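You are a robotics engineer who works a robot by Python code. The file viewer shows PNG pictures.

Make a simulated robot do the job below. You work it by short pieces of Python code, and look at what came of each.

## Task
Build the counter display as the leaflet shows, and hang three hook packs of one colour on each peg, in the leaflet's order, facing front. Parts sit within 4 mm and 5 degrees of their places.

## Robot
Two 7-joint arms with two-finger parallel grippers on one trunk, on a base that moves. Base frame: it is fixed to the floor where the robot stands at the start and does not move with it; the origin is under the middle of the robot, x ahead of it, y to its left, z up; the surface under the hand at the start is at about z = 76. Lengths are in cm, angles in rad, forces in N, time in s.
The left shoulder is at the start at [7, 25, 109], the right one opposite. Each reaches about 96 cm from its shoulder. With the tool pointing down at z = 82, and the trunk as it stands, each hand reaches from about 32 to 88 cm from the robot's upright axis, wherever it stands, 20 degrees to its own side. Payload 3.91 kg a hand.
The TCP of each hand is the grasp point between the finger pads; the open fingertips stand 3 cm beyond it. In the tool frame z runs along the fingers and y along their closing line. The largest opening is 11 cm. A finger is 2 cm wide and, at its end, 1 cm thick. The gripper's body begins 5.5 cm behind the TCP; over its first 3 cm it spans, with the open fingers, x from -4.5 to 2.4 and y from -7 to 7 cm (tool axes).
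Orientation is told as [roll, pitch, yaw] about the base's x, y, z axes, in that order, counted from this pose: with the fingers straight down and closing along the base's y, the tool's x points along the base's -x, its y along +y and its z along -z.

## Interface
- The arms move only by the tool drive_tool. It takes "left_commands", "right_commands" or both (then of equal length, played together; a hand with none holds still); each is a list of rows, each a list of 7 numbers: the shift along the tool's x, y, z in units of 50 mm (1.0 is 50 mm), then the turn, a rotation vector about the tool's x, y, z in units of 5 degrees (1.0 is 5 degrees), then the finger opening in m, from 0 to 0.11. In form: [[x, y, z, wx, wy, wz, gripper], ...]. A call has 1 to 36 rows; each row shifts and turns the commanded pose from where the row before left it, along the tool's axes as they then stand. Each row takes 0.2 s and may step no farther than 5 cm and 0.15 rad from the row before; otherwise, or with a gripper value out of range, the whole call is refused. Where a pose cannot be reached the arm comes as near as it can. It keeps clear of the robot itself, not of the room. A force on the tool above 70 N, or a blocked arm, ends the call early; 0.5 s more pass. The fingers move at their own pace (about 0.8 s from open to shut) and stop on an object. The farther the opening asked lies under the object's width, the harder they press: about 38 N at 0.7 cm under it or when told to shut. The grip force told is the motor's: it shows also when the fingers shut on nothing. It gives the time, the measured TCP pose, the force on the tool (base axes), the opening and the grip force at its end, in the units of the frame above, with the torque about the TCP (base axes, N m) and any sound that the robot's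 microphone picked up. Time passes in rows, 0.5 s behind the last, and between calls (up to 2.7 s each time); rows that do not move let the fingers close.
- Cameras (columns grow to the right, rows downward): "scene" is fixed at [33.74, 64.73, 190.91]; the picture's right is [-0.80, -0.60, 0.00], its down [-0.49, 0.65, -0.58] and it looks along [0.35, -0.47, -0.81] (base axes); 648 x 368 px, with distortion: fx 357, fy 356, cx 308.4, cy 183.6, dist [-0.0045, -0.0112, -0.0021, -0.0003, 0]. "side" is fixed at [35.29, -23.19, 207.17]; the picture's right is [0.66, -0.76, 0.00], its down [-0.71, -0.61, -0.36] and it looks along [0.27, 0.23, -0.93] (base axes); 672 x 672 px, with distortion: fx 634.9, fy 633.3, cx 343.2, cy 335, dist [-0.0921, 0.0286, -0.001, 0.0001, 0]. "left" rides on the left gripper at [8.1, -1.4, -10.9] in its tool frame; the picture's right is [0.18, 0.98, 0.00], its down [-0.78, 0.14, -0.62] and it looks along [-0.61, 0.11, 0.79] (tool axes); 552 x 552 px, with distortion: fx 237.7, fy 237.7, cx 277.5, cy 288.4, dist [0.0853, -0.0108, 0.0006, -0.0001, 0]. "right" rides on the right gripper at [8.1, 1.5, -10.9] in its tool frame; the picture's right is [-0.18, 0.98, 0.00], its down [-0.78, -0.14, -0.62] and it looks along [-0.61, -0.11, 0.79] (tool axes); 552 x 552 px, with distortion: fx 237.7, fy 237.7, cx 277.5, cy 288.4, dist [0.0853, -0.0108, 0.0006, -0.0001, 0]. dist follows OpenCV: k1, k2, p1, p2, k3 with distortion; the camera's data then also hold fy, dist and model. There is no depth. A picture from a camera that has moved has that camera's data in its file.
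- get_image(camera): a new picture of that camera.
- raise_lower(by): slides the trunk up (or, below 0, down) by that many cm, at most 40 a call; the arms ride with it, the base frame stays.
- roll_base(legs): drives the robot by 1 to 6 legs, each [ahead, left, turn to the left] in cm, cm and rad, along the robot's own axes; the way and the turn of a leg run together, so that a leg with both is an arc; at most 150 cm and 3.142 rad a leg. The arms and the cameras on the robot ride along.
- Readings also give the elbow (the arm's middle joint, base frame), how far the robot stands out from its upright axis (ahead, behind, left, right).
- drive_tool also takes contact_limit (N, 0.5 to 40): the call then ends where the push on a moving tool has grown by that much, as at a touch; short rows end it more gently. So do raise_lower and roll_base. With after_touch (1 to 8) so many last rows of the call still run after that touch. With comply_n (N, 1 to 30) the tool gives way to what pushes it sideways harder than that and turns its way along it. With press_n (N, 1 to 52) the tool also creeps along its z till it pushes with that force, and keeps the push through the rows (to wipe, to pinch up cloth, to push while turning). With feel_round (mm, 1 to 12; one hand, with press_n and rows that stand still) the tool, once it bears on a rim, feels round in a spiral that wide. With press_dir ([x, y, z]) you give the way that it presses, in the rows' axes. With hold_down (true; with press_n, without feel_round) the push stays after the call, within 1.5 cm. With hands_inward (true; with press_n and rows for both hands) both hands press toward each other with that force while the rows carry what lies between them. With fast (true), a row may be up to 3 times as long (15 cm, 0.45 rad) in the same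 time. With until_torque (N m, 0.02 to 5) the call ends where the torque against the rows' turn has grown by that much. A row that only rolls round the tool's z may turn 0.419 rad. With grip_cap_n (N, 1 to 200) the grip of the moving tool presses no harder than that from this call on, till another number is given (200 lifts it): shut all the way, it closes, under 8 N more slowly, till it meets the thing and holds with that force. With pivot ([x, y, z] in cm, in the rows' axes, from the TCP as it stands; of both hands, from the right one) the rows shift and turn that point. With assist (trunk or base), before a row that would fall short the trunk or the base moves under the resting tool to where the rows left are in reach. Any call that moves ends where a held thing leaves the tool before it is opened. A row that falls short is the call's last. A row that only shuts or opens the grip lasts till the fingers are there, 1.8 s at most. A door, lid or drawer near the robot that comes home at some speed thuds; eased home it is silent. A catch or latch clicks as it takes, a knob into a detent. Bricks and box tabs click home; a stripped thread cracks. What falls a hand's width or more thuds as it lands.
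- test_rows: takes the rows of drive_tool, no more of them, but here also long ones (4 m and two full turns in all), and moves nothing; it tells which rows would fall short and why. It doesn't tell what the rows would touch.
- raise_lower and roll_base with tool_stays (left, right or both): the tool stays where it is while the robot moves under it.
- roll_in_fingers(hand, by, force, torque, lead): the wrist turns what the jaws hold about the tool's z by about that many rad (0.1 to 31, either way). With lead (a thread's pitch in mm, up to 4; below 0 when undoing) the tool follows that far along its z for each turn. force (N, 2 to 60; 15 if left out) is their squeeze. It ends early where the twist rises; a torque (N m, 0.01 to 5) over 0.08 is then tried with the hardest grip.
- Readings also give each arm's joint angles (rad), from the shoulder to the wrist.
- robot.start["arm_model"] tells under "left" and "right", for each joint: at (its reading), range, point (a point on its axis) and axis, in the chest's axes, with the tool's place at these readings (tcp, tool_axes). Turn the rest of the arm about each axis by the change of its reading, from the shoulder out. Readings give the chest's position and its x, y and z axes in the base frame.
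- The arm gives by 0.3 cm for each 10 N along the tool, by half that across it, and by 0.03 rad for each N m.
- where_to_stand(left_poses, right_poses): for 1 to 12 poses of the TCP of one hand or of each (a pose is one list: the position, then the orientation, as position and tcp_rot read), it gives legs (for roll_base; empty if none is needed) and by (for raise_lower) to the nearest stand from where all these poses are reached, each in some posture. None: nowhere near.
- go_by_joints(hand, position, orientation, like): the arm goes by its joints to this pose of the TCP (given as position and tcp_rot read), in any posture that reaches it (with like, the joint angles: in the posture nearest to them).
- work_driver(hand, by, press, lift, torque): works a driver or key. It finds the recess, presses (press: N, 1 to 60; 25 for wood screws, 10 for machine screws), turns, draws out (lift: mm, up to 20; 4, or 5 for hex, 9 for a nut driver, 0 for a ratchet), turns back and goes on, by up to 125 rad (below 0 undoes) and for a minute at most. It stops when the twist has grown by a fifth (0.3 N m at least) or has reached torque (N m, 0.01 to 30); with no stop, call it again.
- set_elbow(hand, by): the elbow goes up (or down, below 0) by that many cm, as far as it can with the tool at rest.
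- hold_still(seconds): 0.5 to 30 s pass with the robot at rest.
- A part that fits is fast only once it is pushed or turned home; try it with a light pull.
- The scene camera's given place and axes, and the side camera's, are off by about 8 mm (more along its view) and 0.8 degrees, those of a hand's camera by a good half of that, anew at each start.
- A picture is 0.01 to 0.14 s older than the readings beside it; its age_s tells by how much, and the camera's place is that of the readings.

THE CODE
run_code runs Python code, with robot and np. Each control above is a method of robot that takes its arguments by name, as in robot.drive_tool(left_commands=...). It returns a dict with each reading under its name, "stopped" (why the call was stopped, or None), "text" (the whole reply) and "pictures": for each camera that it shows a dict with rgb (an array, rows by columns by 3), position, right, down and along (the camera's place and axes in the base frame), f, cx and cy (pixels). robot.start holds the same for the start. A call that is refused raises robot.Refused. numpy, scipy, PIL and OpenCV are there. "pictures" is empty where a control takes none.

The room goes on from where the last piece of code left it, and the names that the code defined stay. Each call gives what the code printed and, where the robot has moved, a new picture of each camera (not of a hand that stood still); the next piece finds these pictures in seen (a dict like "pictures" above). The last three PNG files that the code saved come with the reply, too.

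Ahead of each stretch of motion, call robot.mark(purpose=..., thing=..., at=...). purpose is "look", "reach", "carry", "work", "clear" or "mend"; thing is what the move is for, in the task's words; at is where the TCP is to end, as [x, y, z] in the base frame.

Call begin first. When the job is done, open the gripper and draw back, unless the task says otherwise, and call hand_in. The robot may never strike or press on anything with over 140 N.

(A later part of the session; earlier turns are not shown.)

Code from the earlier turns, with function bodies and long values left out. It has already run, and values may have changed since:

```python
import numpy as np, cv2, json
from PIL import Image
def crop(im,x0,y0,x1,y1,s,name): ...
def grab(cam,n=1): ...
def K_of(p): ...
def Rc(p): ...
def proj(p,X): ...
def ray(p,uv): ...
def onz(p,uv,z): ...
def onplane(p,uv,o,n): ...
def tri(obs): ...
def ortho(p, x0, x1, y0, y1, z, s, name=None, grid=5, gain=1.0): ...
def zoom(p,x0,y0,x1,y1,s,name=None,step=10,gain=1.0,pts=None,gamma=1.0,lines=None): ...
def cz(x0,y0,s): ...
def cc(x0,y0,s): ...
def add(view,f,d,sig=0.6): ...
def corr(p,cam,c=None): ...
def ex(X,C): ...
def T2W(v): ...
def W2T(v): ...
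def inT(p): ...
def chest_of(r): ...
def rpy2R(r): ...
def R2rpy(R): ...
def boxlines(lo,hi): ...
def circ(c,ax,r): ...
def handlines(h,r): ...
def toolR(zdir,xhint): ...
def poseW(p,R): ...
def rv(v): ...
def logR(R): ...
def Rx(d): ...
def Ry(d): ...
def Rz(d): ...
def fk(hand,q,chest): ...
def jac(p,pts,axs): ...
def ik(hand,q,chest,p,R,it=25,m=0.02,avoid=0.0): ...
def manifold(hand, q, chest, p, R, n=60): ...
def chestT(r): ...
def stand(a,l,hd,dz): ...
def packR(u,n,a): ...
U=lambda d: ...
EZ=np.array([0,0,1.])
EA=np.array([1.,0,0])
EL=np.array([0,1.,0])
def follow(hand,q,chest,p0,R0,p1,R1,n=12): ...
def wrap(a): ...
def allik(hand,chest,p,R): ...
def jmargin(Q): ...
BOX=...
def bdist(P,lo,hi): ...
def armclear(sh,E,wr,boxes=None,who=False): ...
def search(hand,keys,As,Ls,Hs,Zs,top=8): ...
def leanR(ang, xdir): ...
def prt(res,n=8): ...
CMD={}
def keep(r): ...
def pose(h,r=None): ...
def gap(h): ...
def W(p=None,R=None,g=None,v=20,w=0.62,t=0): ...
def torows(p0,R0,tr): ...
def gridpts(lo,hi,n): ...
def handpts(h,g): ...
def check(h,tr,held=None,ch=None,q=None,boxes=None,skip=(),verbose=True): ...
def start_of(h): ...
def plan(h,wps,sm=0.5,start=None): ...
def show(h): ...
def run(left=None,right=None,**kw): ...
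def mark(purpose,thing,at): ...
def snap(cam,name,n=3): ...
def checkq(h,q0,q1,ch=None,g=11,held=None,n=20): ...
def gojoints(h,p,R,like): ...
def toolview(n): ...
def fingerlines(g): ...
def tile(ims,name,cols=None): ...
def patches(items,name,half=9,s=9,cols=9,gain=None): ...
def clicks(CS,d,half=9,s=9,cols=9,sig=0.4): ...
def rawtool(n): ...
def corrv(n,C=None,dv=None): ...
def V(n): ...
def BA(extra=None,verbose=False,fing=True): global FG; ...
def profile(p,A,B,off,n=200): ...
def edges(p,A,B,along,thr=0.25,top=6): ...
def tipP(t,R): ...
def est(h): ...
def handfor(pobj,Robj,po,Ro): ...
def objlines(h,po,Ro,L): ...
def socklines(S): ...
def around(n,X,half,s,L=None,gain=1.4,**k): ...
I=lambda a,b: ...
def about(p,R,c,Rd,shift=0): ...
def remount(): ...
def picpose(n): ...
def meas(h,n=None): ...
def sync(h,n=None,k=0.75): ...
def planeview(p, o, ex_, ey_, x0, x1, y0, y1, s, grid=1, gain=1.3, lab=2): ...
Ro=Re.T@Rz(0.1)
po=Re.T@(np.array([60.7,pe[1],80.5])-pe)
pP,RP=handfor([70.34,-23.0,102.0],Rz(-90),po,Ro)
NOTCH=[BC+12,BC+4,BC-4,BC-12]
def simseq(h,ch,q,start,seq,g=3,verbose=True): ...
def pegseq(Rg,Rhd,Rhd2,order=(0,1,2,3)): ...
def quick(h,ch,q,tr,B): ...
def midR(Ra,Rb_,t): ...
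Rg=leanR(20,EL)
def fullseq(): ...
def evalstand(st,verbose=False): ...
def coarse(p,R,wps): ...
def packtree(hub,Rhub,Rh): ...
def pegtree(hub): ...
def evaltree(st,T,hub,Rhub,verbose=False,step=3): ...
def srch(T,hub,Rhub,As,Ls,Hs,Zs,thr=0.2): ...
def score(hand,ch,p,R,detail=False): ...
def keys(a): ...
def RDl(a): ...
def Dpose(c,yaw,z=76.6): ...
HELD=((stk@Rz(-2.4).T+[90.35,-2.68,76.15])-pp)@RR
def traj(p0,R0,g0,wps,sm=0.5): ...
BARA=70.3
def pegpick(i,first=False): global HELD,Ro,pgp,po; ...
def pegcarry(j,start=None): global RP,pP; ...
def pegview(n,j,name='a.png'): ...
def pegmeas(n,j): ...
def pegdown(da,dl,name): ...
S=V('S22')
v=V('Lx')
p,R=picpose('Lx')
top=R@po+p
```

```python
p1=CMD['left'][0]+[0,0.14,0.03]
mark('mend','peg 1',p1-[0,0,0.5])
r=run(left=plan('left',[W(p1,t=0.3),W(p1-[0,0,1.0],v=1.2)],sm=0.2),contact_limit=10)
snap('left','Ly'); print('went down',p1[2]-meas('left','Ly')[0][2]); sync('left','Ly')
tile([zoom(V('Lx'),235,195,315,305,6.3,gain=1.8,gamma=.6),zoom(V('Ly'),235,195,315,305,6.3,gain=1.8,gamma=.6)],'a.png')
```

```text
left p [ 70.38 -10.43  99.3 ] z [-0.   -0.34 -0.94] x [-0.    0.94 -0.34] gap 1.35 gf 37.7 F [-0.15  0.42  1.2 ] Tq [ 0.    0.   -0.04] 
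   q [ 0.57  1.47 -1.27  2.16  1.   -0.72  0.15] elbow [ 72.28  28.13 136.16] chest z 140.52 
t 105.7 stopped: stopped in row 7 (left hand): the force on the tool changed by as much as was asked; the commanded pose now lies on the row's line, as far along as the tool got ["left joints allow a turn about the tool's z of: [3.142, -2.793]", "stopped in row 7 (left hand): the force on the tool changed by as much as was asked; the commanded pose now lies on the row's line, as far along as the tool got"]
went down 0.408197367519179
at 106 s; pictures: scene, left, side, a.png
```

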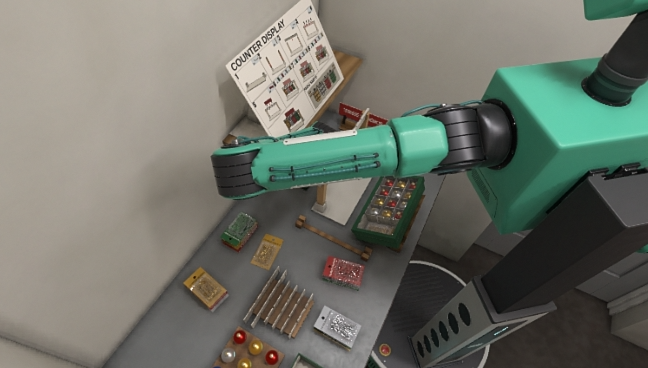

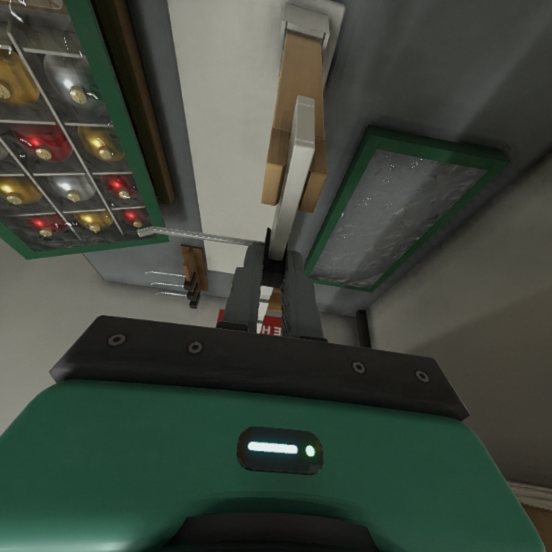

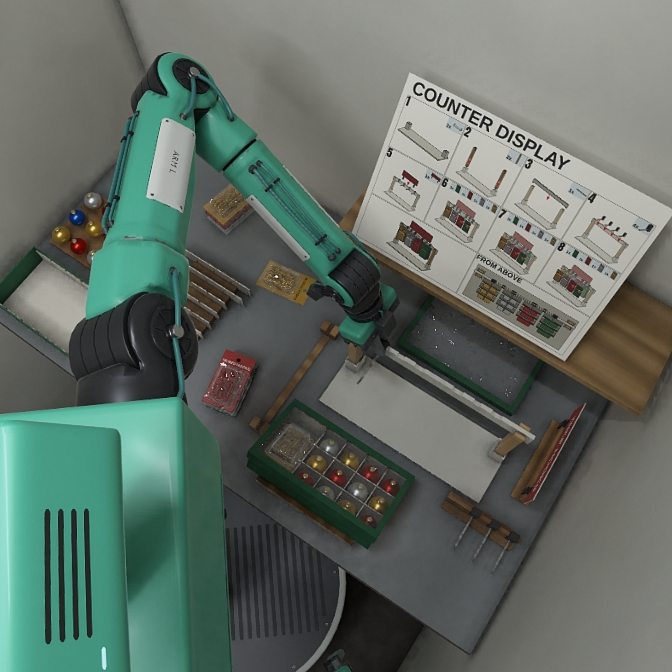

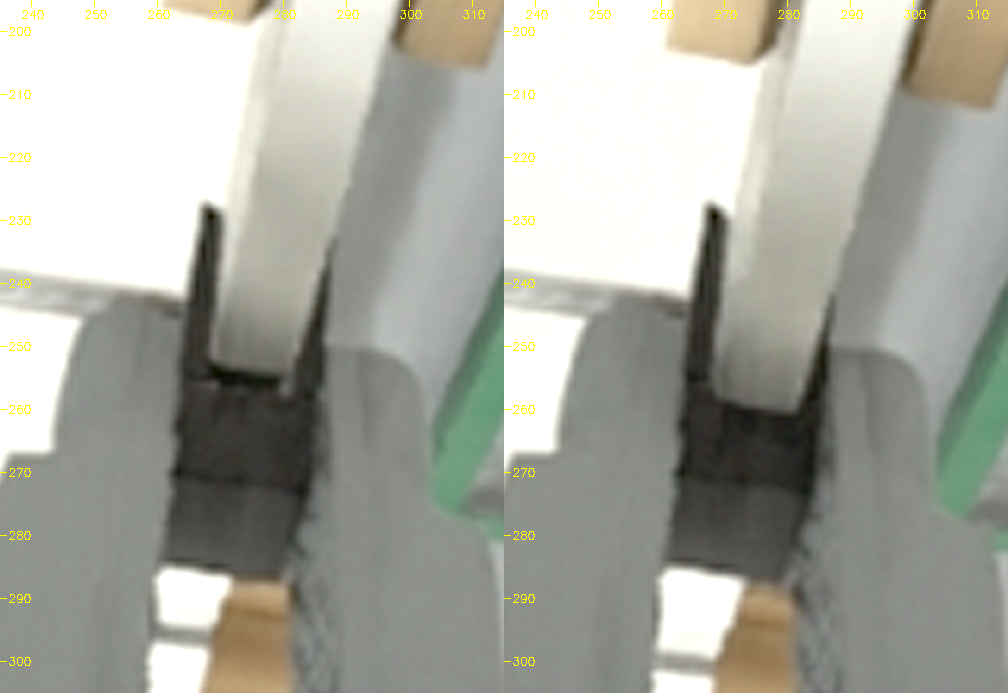

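```python
NOTCH=[-11.15,-19.15,-27.15,-35.15]; BC=-23.15; BARA=70.25
def pegcarry(j,start=None):
    global pP,RP
    pP,RP=handfor([BARA+0.05,NOTCH[j]+0.13,101.45],np.eye(3),po,Ro)
    return plan('left',[W(pgp+[0,0,3.5],Rg,0,v=8),W([55.3,pgp[1]+1,96]),W([58,min(pgp[1]+4,pP[1]-2),104]),W(pP+[-2,-1,1.5]),W(pP,v=8)],start=start)
def pegmeas(n,j,sn):
    v=V(n); p,R=picpose(n); top=R@po+p; ls=top[1]+0.82; zb=top[2]-3.45
    ca=np.mean([edges(v,[top[0]-1.1,ls,zb+dz],[top[0]-.5,ls,zb+dz],[0,0,.12],top=1)[0][0] for dz in (0.5,1.0)])+0.69
    cz_=edges(v,[ca-.62,ls,zb-.6],[ca-.62,ls,zb+.6],[.04,0,0],top=1)[0][0]-zb
    eb=[edges(v,[69.3,NOTCH[j]+d,97.4],[71.3,NOTCH[j]+d,97.4],[0,.25,0],top=3,thr=.15) for d in (1.5,2.5)]
    rim=edges(v,[70.25,NOTCH[j]-1.6,97.4],[70.25,NOTCH[j]+2,97.4],[.15,0,0],top=3,thr=.15)
    print('model top',top,'clip a %.2f dz %.2f'%(ca,cz_),'\nbar',eb,'\nrim',rim)
    print('side: rod',[edges(V(sn),[a,NOTCH[j]-1,98.85],[a,NOTCH[j]+1,98.85],[.6,0,0],top=3,thr=.3) for a in (63.5,65)])
def dopeg(i):
    BOX['peg%d'%(i-1)]=([61.6,NOTCH[i-1]-.8,94.6],[71,NOTCH[i-1]+.8,98.1])
    tr=pegpick(i); q=check('left',tr); check('left',pegcarry(i,(pgp,Rg)),HELD,q=q)
    mark('reach','peg %d'%(i+1),pgp)
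    r=run(left=tr); assert 1.1<gap('left')<1.6
    mark('carry','peg %d'%(i+1),pP)
    r=run(left=pegcarry(i)); snap('left','Lp%d'%i); sync('left','Lp%d'%i); snap('side','Sp%d'%i,8)
    pegmeas('Lp%d'%i,i,'Sp%d'%i)
    tile([around('Lp%d'%i,[BARA,NOTCH[i],98.6],(30,45),6,gain=1.5,gamma=.8),planeview(V('Sp%d'%i),[0,0,96],-EL,EA,6,40,59,74,30,gain=1.3)],'a.png')
dopeg(1)
```

```text
left rows 24 ikerr 0.01 jm 0.26 q [ 0.67  0.47 -1.34  1.49  0.66 -0.98  0.39] elbow [ 67.  -1. 112.] | near: ['fing/rack -1.0@21', 'fing/peg0 -0.2@0', 'fing/xbar 1.1@2', 'arm/leaf1 2.7@12']
left rows 17 ikerr 0.00 jm 0.34 q [ 0.67  1.29 -1.17  2.13  1.05 -0.96  0.18] elbow [ 74.  23. 131.] | near: ['held/rack -1.4@0', 'fing/rack -0.9@0', 'held/xbar 0.5@16', 'fing/xbar 1.8@16', 'arm/leaf1 2.7@7', 'held/table 2.8@0']
left p [ 56.59 -41.43  83.06] z [ 0.   -0.34 -0.94] x [ 0.    0.94 -0.34] gap 1.35 gf 37.9 F [-0.19  0.12  0.7 ] Tq [0.   0.03 0.02] 
   q [ 0.66  0.48 -1.35  1.5   0.64 -0.98  0.4 ] elbow [ 66.73  -1.04 112.48] chest z 140.72 | off cmd [-0.03  0.32 -0.17] [ 0.12 -0.16  0.  ] deg
t 111.9 stopped: None ["left joints allow a turn about the tool's z of: [4.363, -3.491]"]
left p [ 70.23 -18.07 102.39] z [ 0.   -0.34 -0.94] x [ 0.    0.94 -0.34] gap 1.35 gf 38.0 F [ 1.03  0.17 -0.8 ] Tq [-0.01  0.03 -0.03] 
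   q [ 0.64  1.3  -1.15  2.14  1.04 -0.96  0.19] elbow [ 73.78  23.77 131.23] chest z 140.72 | off cmd [-0.07  0.27 -0.09] [ 0.12 -0.16  0.  ] deg
t 116.3 stopped: None ["left joints allow a turn about the tool's z of: [3.142, -2.793]"]
model top [ 70.29 -18.84 101.3 ] clip a 70.25 dz 0.15 
bar [[(69.74, -0.52), (69.89, -1.0), (70.65, 0.37)], [(69.74, -0.66), (69.89, -1.0), (70.63, -0.32)]] 
rim [(-20.2, -1.0), (-19.88, 0.16), (-18.19, 0.31)]
side: rod [[(-19.1, -0.99), (-18.69, 1.0)], [(-19.1, -1.0), (-18.69, 0.72)]]
at 116 s; pictures: scene, left, side
```

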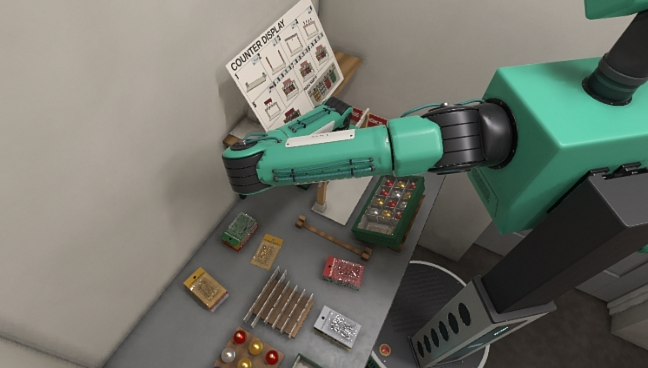

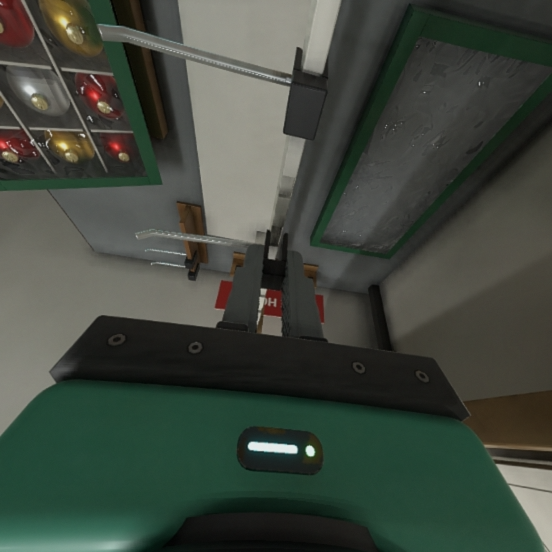

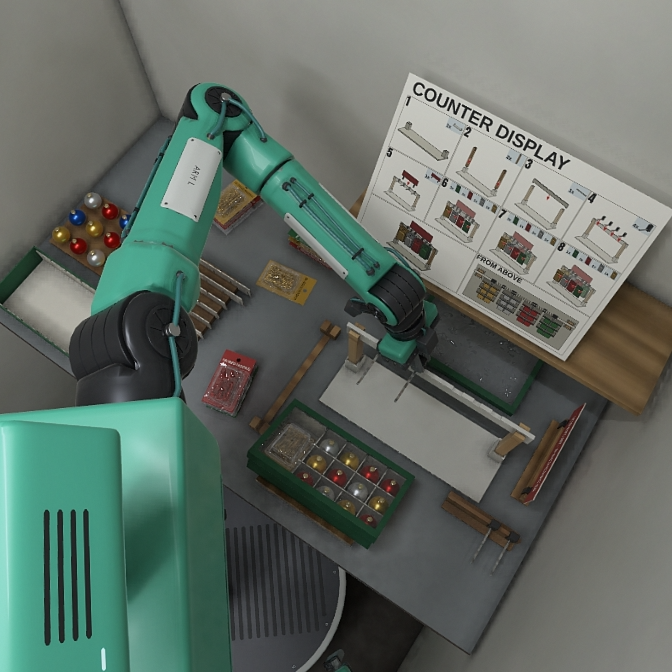

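```python
def pegdown(da,dl,name):
    p1=CMD['left'][0]+[da,dl,0]; R1_=CMD['left'][1]
    mark('carry',name,p1-[0,0,3.3])
    r=run(left=plan('left',[W(p1-[0,0,0.3],R1_,t=0.4),W(p1-[0,0,4.0],v=2.5)],sm=0.3),contact_limit=9)
    snap('left','Lx'); d=p1[2]-meas('left','Lx')[0][2]; print('went down',d,'z',meas('left','Lx')[0][2]); sync('left','Lx')
    tile([zoom(V('Ly'),235,195,315,305,5,gain=1.8,gamma=.6),zoom(V('Lx'),235,195,315,305,5,gain=1.8,gamma=.6)],'a.png'); return d
pegdown(0.01,-0.17,'peg 2');
```

```text
left p [ 70.24 -18.5   99.01] z [ 0.   -0.34 -0.94] x [ 0.    0.94 -0.34] gap 1.35 gf 38.4 F [0.05 1.2  0.2 ] Tq [0.01 0.06 0.  ] 
   q [ 0.6   1.25 -1.17  2.08  0.99 -0.91  0.18] elbow [ 73.68  22.6  129.5 ] chest z 140.71 
t 119.1 stopped: stopped in row 11 (left hand): the force on the tool changed by as much as was asked; the commanded pose now lies on the row's line, as far along as the tool got ["left joints allow a turn about the tool's z of: [3.316, -4.014]", "stopped in row 11 (left hand): the force on the tool changed by as much as was asked; the commanded pose now lies on the row's line, as far along as the tool got"]
went down 3.383053203007478 z 99.00459315649533
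at 119 s; pictures: scene, left, side, a.png
```

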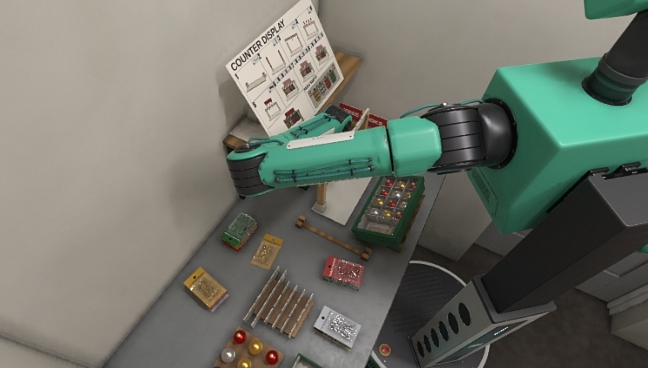

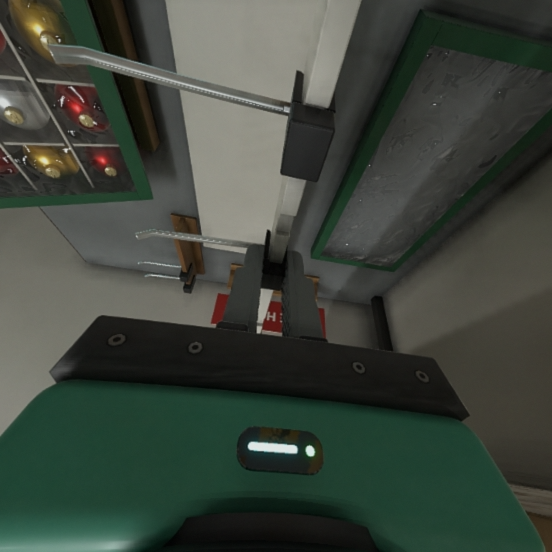

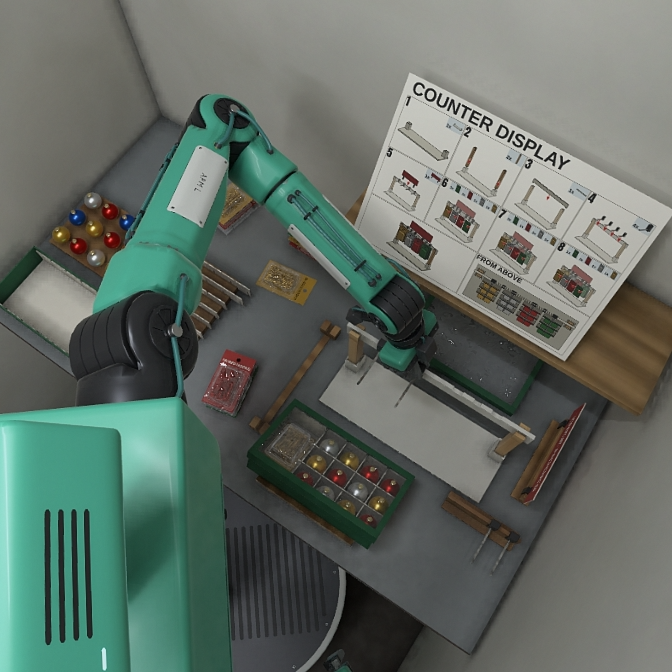

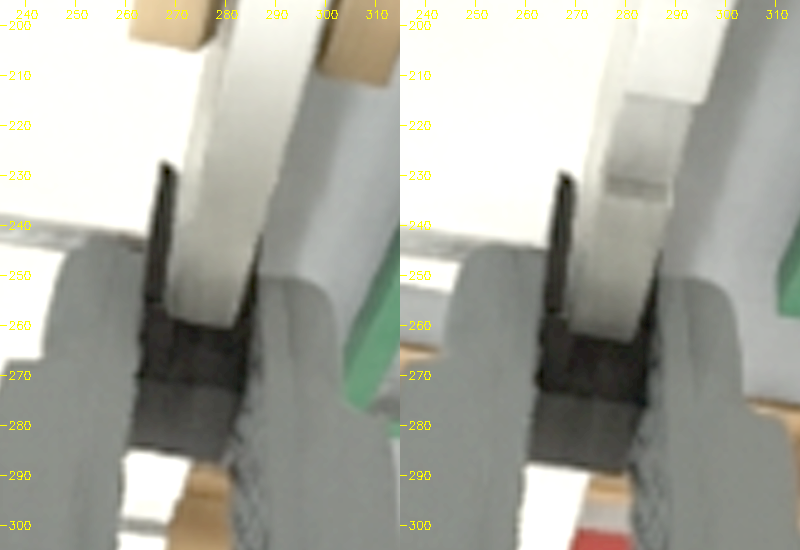

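```python
_tile=tile
def tile(ims,name,cols=None):
    cols=cols or len(ims); rows=[ims[i:i+cols] for i in range(0,len(ims),cols)]
    Wd=max(sum(i.shape[1] for i in r) for r in rows); H=sum(max(i.shape[0] for i in r) for r in rows); o=np.zeros((H,Wd,3),np.uint8); y=0
    for r in rows:
        x=0
        for i in r: o[y:y+i.shape[0],x:x+i.shape[1]]=i; x+=i.shape[1]
        y+=max(i.shape[0] for i in r)
    Image.fromarray(o).save(name)
dopeg(2)
```

```text
left rows 23 ikerr 0.01 jm 0.37 q [ 0.69  0.38 -1.31  1.36  0.68 -0.98  0.33] elbow [ 65.  -5. 112.] | near: ['fing/rack -1.0@20', 'fing/peg1 -0.2@0', 'fing/xbar 1.0@2', 'body/hdr 2.7@18', 'arm/leaf1 2.8@10']
left rows 16 ikerr 0.00 jm 0.47 q [ 0.72  1.07 -1.11  2.    1.03 -1.11  0.19] elbow [ 75.  17. 126.] | near: ['held/rack -1.4@0', 'fing/rack -0.9@0', 'held/xbar 0.5@15', 'fing/xbar 1.8@15', 'body/hdr 2.7@0', 'held/table 2.8@0', 'arm/leaf1 2.9@8']
left p [ 56.7  -46.01  83.2 ] z [ 0.   -0.34 -0.94] x [ 0.    0.94 -0.34] gap 1.35 gf 37.9 F [-1.64 -1.   -0.4 ] Tq [-0.01  0.04  0.02] 
   q [ 0.68  0.38 -1.3   1.37  0.67 -0.99  0.33] elbow [ 64.94  -5.13 111.69] chest z 140.68 | off cmd [ 0.08 -0.05 -0.03] [ 0.06 -0.05 -0.04] deg
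t 125.4 stopped: None ["left joints allow a turn about the tool's z of: [4.189, -3.491]"]
left p [ 70.45 -26.41 102.47] z [ 0.   -0.34 -0.94] x [ 0.    0.94 -0.34] gap 1.35 gf 38.2 F [ 0.45 -0.46 -0.2 ] Tq [ 0.05 -0.02  0.03] 
   q [ 0.72  1.07 -1.12  2.01  1.03 -1.11  0.2 ] elbow [ 74.9   16.6  125.91] chest z 140.78 | off cmd [ 0.15 -0.07 -0.01] [ 0.06 -0.16  0.  ] deg
t 129.7 stopped: None ["left joints allow a turn about the tool's z of: [3.316, -4.014]"]
model top [ 70.38 -27.04 101.4 ] clip a 70.36 dz -0.22 
bar [[(69.73, 0.91), (69.89, -1.0), (70.61, -0.44)], [(69.75, 0.62), (69.89, -0.63), (70.73, -1.0)]] 
rim [(-28.11, -1.0), (-27.77, 0.5), (-26.11, 0.6)]
side: rod [[(-27.21, -1.0), (-26.81, 0.98), (-26.79, 0.98)], [(-27.22, -1.0), (-26.78, 0.9)]]
at 130 s; pictures: scene, left, side, a.png
```

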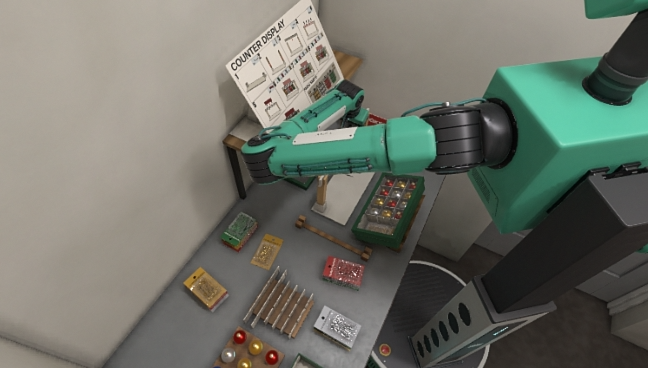

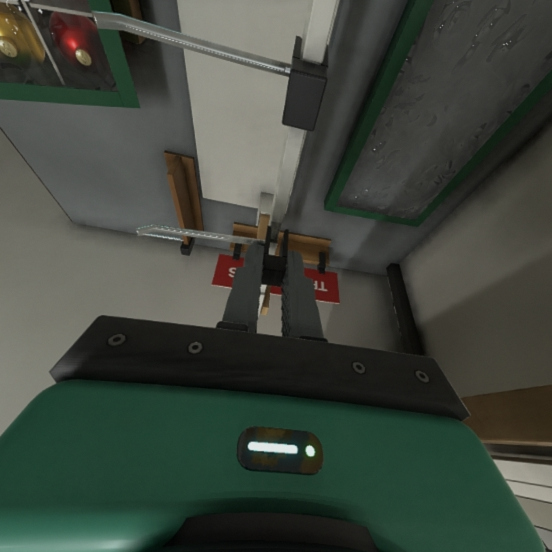

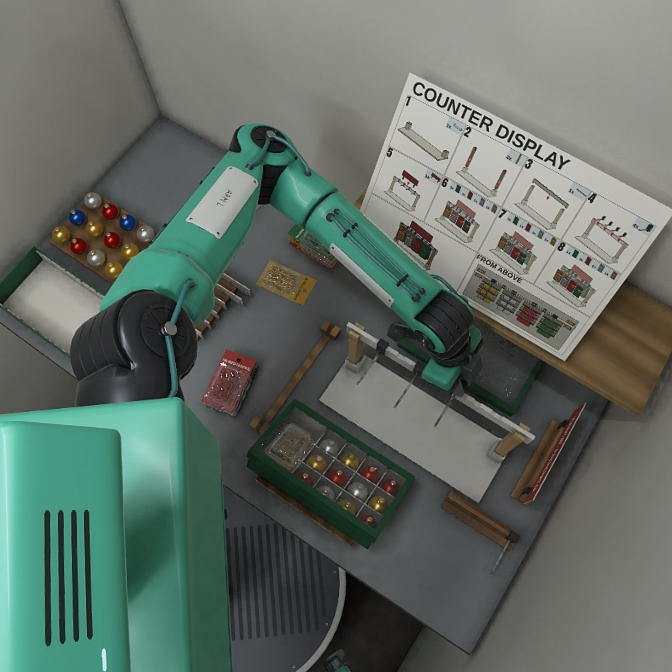

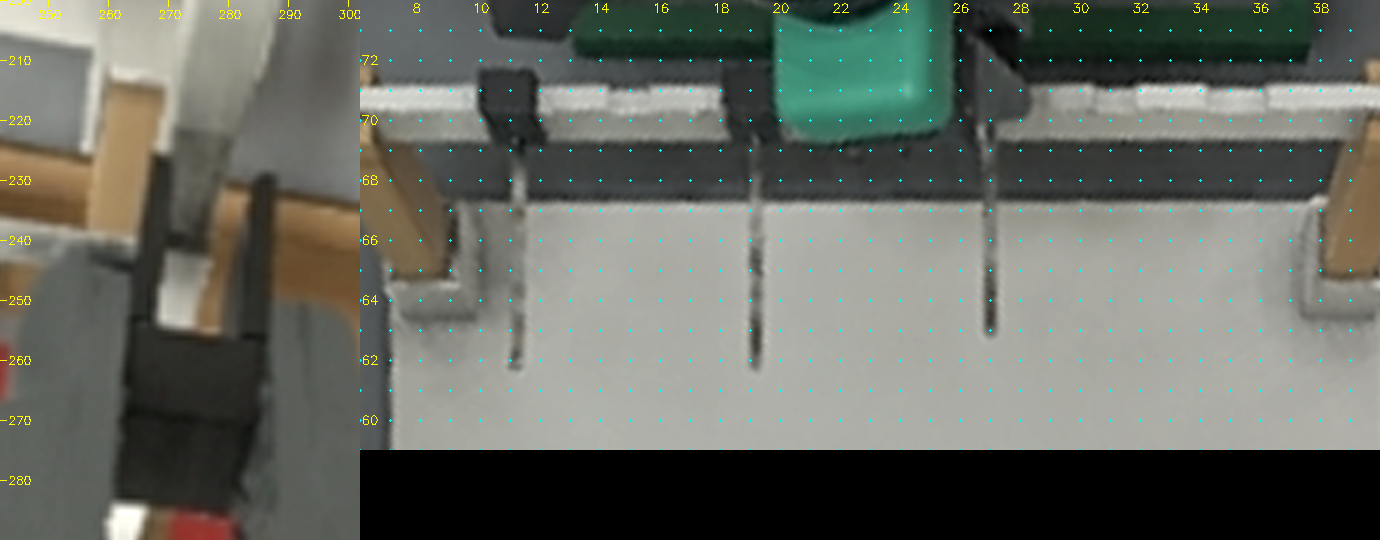

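```python
d=pegdown(-0.09,-0.12,'peg 3')
if d>3.1: dopeg(3)
```

```text
left p [ 70.35 -26.54  99.19] z [ 0.   -0.34 -0.94] x [ 0.    0.94 -0.34] gap 1.35 gf 37.6 F [0.77 0.51 2.2 ] Tq [ 0.04 -0.01  0.05] 
   q [ 0.68  1.04 -1.13  1.96  0.98 -1.05  0.19] elbow [ 74.44  16.21 124.42] chest z 140.77 
t 132.4 stopped: stopped in row 11 (left hand): the force on the tool changed by as much as was asked; the commanded pose now lies on the row's line, as far along as the tool got ["left joints allow a turn about the tool's z of: [3.316, -4.014]", "stopped in row 11 (left hand): the force on the tool changed by as much as was asked; the commanded pose now lies on the row's line, as far along as the tool got"]
went down 3.2353084158519323 z 99.22145447414661
left rows 22 ikerr 0.01 jm 0.50 q [ 0.73  0.28 -1.3   1.21  0.71 -0.97  0.27] elbow [ 63.  -9. 112.] | near: ['fing/rack -1.0@19', 'fing/peg2 -0.3@0', 'fing/xbar 1.1@0', 'body/hdr 1.3@17', 'arm/leaf1 2.8@8', 'arm/peg2 2.9@18', 'fing/hdr 3.0@15']
left rows 15 ikerr 0.00 jm 0.64 q [ 0.8   0.87 -1.11  1.84  1.01 -1.2   0.18] elbow [ 75.   9. 122.] | near: ['held/rack -1.4@0', 'fing/rack -0.9@0', 'held/xbar 0.5@14', 'body/hdr 1.3@0', 'fing/xbar 1.8@14', 'held/table 2.8@0', 'arm/leaf2 2.9@10']
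left p [ 56.7  -50.02  83.26] z [ 0.   -0.34 -0.94] x [ 0.    0.94 -0.34] gap 1.35 gf 37.9 F [-0.82 -0.91  0.4 ] Tq [-0.    0.05 -0.02] 
   q [ 0.72  0.28 -1.28  1.24  0.7  -0.98  0.28] elbow [ 63.32  -8.35 111.95] chest z 140.7 | off cmd [0.08 0.13 0.03] [ 0.12 -0.16 -0.06] deg
t 138.3 stopped: None ["left joints allow a turn about the tool's z of: [4.014, -3.316]"]
left p [ 70.31 -34.17 102.43] z [ 0.   -0.34 -0.94] x [ 0.    0.94 -0.34] gap 1.35 gf 38.0 F [-0.93 -0.19 -0.4 ] Tq [-0.02 -0.02 -0.03] 
   q [ 0.79  0.87 -1.1   1.85  1.   -1.2   0.19] elbow [ 74.53   8.95 122.81] chest z 140.86 | off cmd [ 0.01  0.18 -0.05] [-0.05 -0.05 -0.04] deg
t 142.2 stopped: None ["left joints allow a turn about the tool's z of: [3.316, -3.84]"]
model top [ 70.19 -35.   101.46] clip a 70.18 dz -0.13 
bar [[(69.71, 1.0), (69.89, -0.31), (70.66, -0.35)], [(69.7, 1.0), (69.93, -0.23), (70.65, -0.99)]] 
rim [(-36.22, -1.0), (-35.87, 0.35), (-34.21, 0.89)]
side: rod [[(-35.24, -0.97), (-35.22, -1.0), (-34.79, 0.9)], [(-35.2, -1.0), (-34.76, 0.94)]]
at 142 s; pictures: scene, left, side, a.png
```

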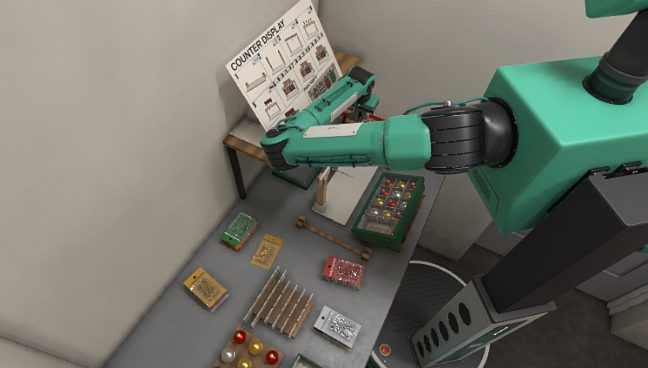

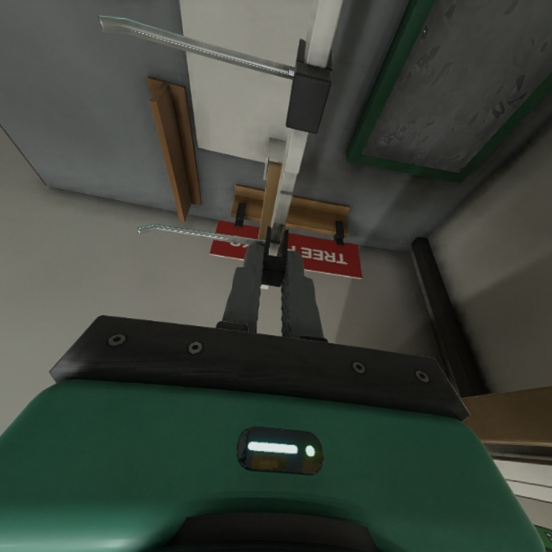

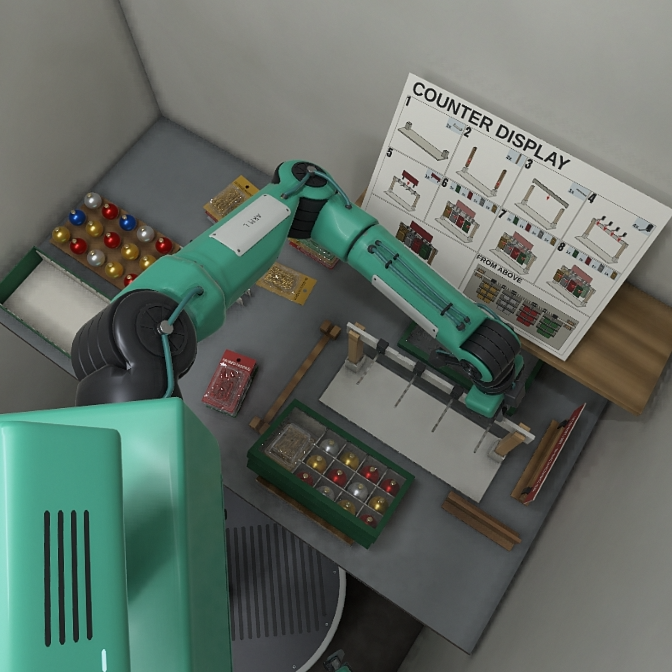

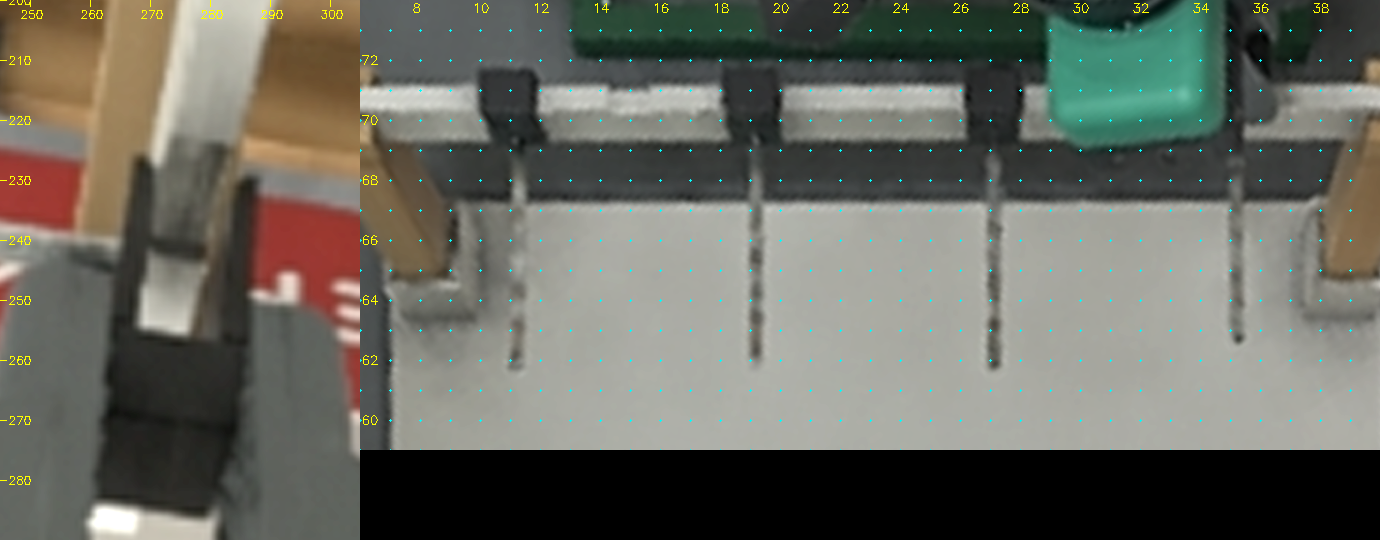

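```python
d=pegdown(0.10,-0.16,'peg 4')
ims=[planeview(V(n),[0,-48.55,0],-EA,EZ,-87,-61,75,91,30,gain=1.7) for n in ('L5','L6')]
ims+=[planeview(V('L6'),[0,-49.1,0],-EA,EZ,-87,-61,75,91,30,gain=1.7),zoom(V('R3'),190,160,270,320,3,gain=2,gamma=.8,step=20),zoom(V('L6'),205,170,255,245,6.4,gain=2.5,gamma=.7)]
tile(ims[:2],'b.png',2); tile(ims[2:],'c.png',3)
```

```text
left p [ 70.44 -34.44  99.24] z [-0.   -0.34 -0.94] x [ 0.    0.94 -0.34] gap 1.35 gf 37.4 F [ 0.14 -1.33 -0.1 ] Tq [0.   0.01 0.01] 
   q [ 0.75  0.85 -1.12  1.8   0.97 -1.15  0.17] elbow [ 74.28   8.94 121.04] chest z 140.85 
t 145.0 stopped: stopped in row 11 (left hand): the force on the tool changed by as much as was asked; the commanded pose now lies on the row's line, as far along as the tool got ["left joints allow a turn about the tool's z of: [3.316, -3.84]", "stopped in row 11 (left hand): the force on the tool changed by as much as was asked; the commanded pose now lies on the row's line, as far along as the tool got"]
went down 3.2088605114921336 z 99.25665855829521
at 145 s; pictures: scene, left, side, a.png, b.png, c.png
```

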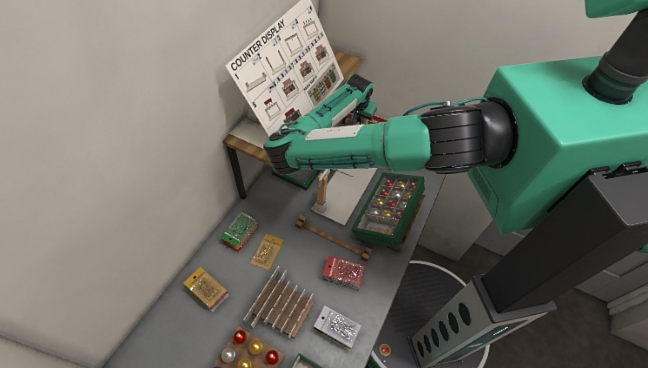

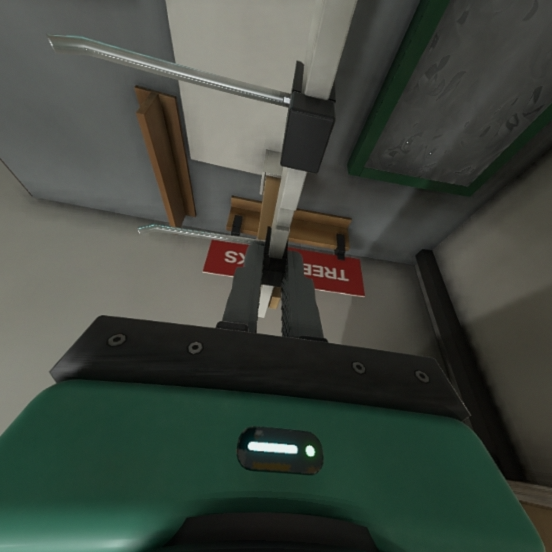

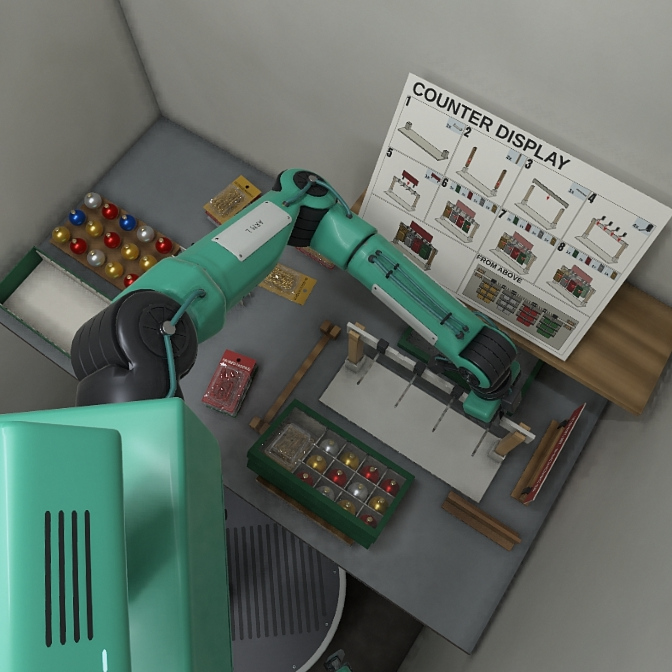

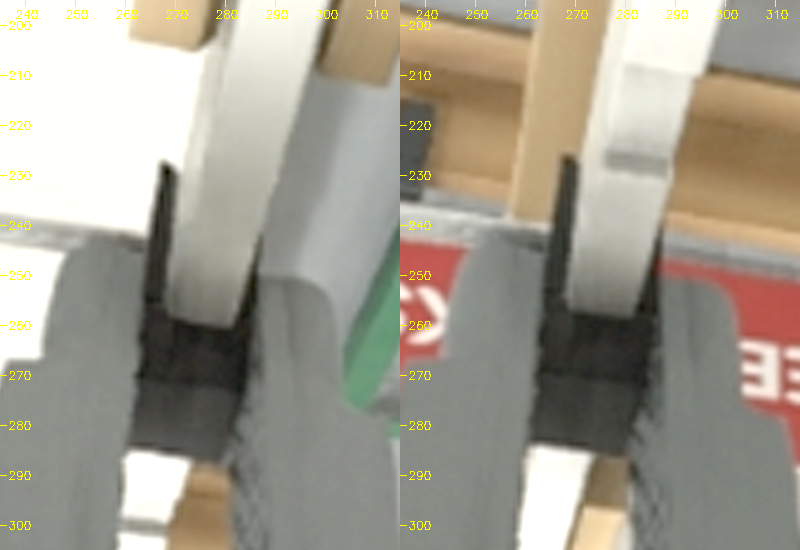

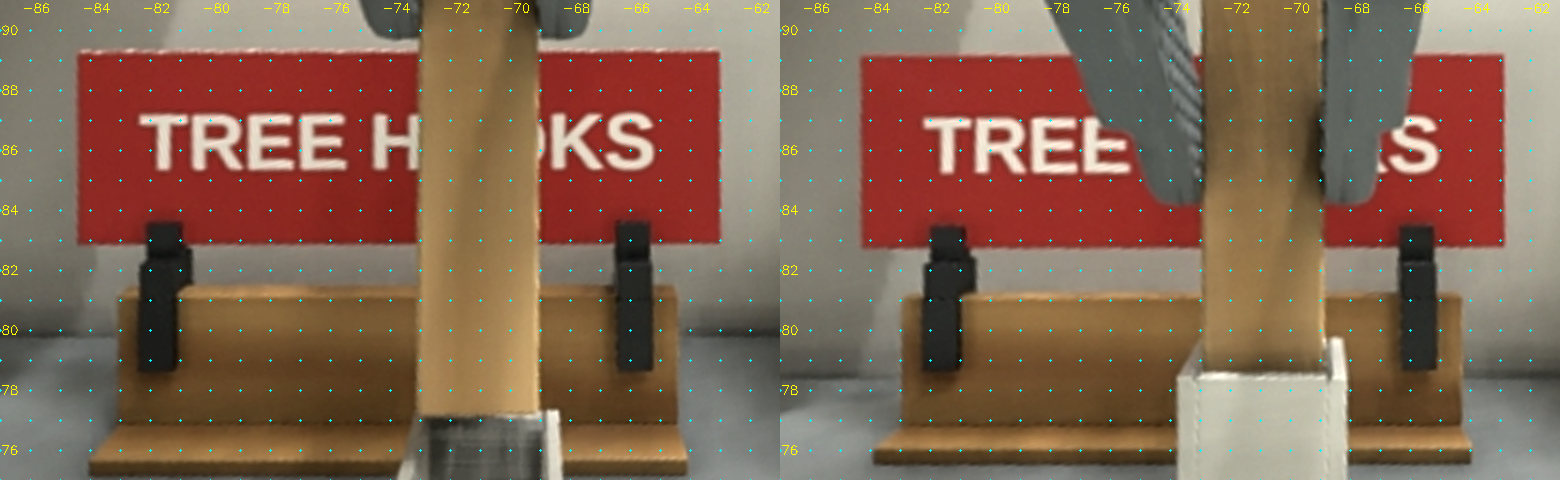

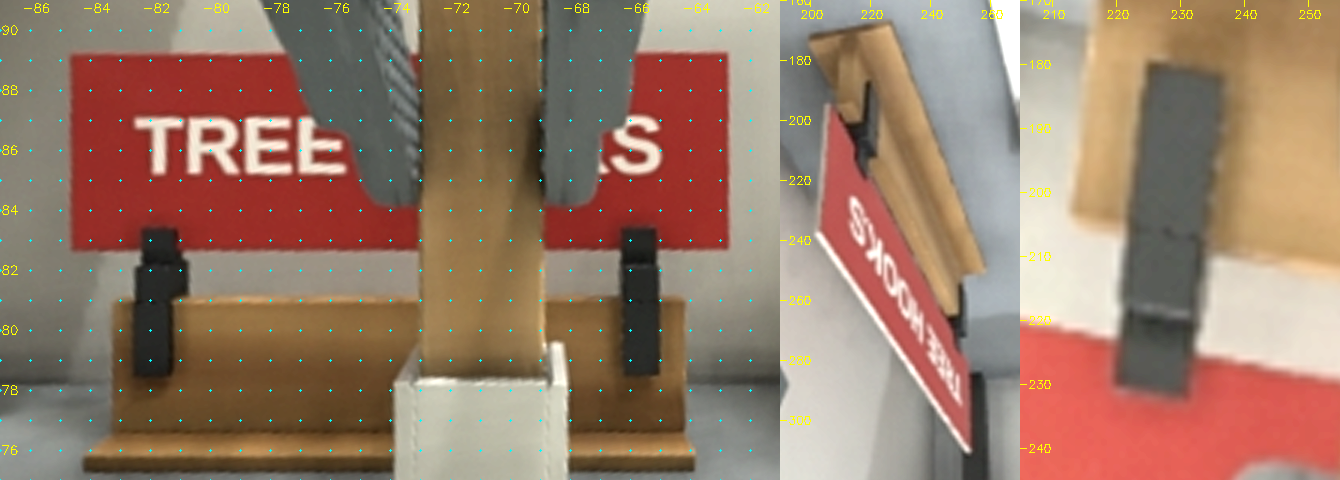

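```python
BOX['peg3']=([61.6,NOTCH[3]-.8,94.6],[71,NOTCH[3]+.8,98.1])
Rhd=Rz(0.25)@packR(EA,EZ,-25); HC=np.array([73.85,-49.2,89.25]); ph=tipP(HC+[0.4,0,-2.55],Rhd)
p0,R0_=CMD['left']
trA=[(p0,R0_,3.2)]*2+plan('left',[W(p0+[0,0.6,4],g=3.2,v=12),W([63,-39,107],midR(R0_,Rhd,.45)),W([63,-48,105],Rhd,2.6),W(ph+[-3.5,0,8]),W(ph+[-0.8,0,3.2],v=10)])
q=check('left',trA)
trB=traj(*trA[-1][:2],2.6,[W(ph,v=5)],0.3); q=check('left',trB,q=q)
# header frame: origin top centre, x toward the back, y along the sign
Ro=Rhd.T@Rz(-90+0.25); po=Rhd.T@(HC-ph)
HDRL=boxlines([-.15,-11,-6.55],[.15,11,0])+[l+[0,s*8,0] for s in(1,-1) for l in boxlines([-.69,-.6,-8.15],[.69,.6,-7.0])+boxlines([-.69,-.6,-10.6],[-.47,.6,-8.15])+boxlines([.47,-.6,-10.6],[.69,.6,-8.15])]
HELD=np.vstack([gridpts([0,-11,-6.55],[0,11,0],(1,12,3))]+[gridpts([-.7,s*8-.6,-10.6],[.7,s*8+.6,-7],(2,2,2)) for s in(1,-1)])@Ro.T+po
pP,RP=handfor([70.3,BC,108.65],Rz(0),po,Ro)
def hdrcarry(start): return traj(*start,0,[W(ph+[-1.3,0,3.4],v=8),W([63,-49,104]),W([62,-47,112.5],Rz(8)@Rhd),W([63,-37,113],Rz(45)@Rhd),W(pP+[-2,-2,2.5],RP),W(pP,v=8)])
trC=hdrcarry((ph,Rhd)); check('left',trC,HELD,q=q,skip=('hdr',))
```

```text
left rows 26 ikerr 0.00 jm 0.36 q [ 1.12  0.28 -1.66  1.1   0.82 -1.31 -1.23] elbow [ 69. -15. 124.] | near: ['fing/peg3 -0.2@0', 'fing/hdr 0.9@25', 'fing/xbar 1.1@0', 'body/xbar 1.5@25', 'body/right 1.6@23', 'cam/shelf 2.0@24', 'arm/leaf2 2.2@8']
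left rows 5 ikerr 0.00 jm 0.65 q [ 1.08  0.25 -1.67  1.    0.81 -1.24 -1.26] elbow [ 68. -16. 122.] | near: ['fing/hdr 0.9@3', 'body/xbar 1.5@0', 'body/right 1.6@2', 'cam/shelf 2.2@0', 'arm/right 2.3@1', 'body/postR 2.6@1']
left rows 25 ikerr 0.01 jm 0.02 q [ 1.22  0.85 -1.5   1.81  1.42 -1.86  0.28] elbow [ 78.   4. 131.] | near: ['held/xbar 0.6@24', 'body/xbar 1.5@0', 'body/right 1.6@0', 'held/peg1 2.1@21', 'held/peg3 2.1@21', 'arm/right 2.3@1', 'arm/leaf3 2.6@22']
at 145 s; pictures: none, as the robot has not moved
```

```python
def hdrcarry(start): return traj(*start,0,[W(ph+[-1.3,0,3.4],v=8),W([63,-49,103]),W([61,-46.5,110.5],Rz(8)@Rhd),W([62,-37,111],Rz(45)@Rhd),W(pP+[-2,-2,1.5],RP),W(pP,v=8)])
trC=hdrcarry((ph,Rhd)); check('left',trC,HELD,q=q,skip=('hdr',))
mark('reach','header sign',ph)
r=run(left=trA); snap('left','L23'); snap('side','S23',6); sync('left','L23')
v=V('L23'); print([edges(v,[a,-50,89.25],[a,-48.4,89.25],[.5,0,0],top=3) for a in (76,80,83.5)],edges(v,[83.5,-49.2,89.25],[86,-49.2,89.25],[0,.06,0],top=1))
```

```text
left rows 24 ikerr 0.01 jm 0.02 q [ 1.18  0.84 -1.46  1.81  1.4  -1.88  0.28] elbow [ 78.   4. 131.] | near: ['held/xbar 0.6@23', 'held/peg1 1.4@20', 'held/peg3 1.4@20', 'body/xbar 1.5@0', 'body/right 1.6@0', 'held/peg2 2.1@15', 'arm/right 2.3@1']
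left p [ 72.39 -49.26  92.62] z [ 0.42  0.   -0.91] x [0.91 0.   0.42] gap 2.56 gf 0.0 F [-0.19  0.12 -0.2 ] Tq [ 0.01 -0.01  0.01] 
   q [ 1.13  0.29 -1.66  1.12  0.82 -1.32 -1.22] elbow [ 69.05 -15.11 124.06] chest z 140.87 | off cmd [ 0.15 -0.06  0.14] [ 0.16 -0.09  0.04] deg
t 151.5 stopped: None ["left joints allow a turn about the tool's z of: [1.92, -5.061]"]
[[(-49.5, 1.0), (-49.3, -0.61), (-49.15, 0.46)], [(-49.49, 1.0), (-49.28, -0.81), (-49.03, -0.54)], [(-49.48, 1.0), (-49.27, -0.87)]] [(84.31, -1.0)]
at 151 s; pictures: scene, left, side
```

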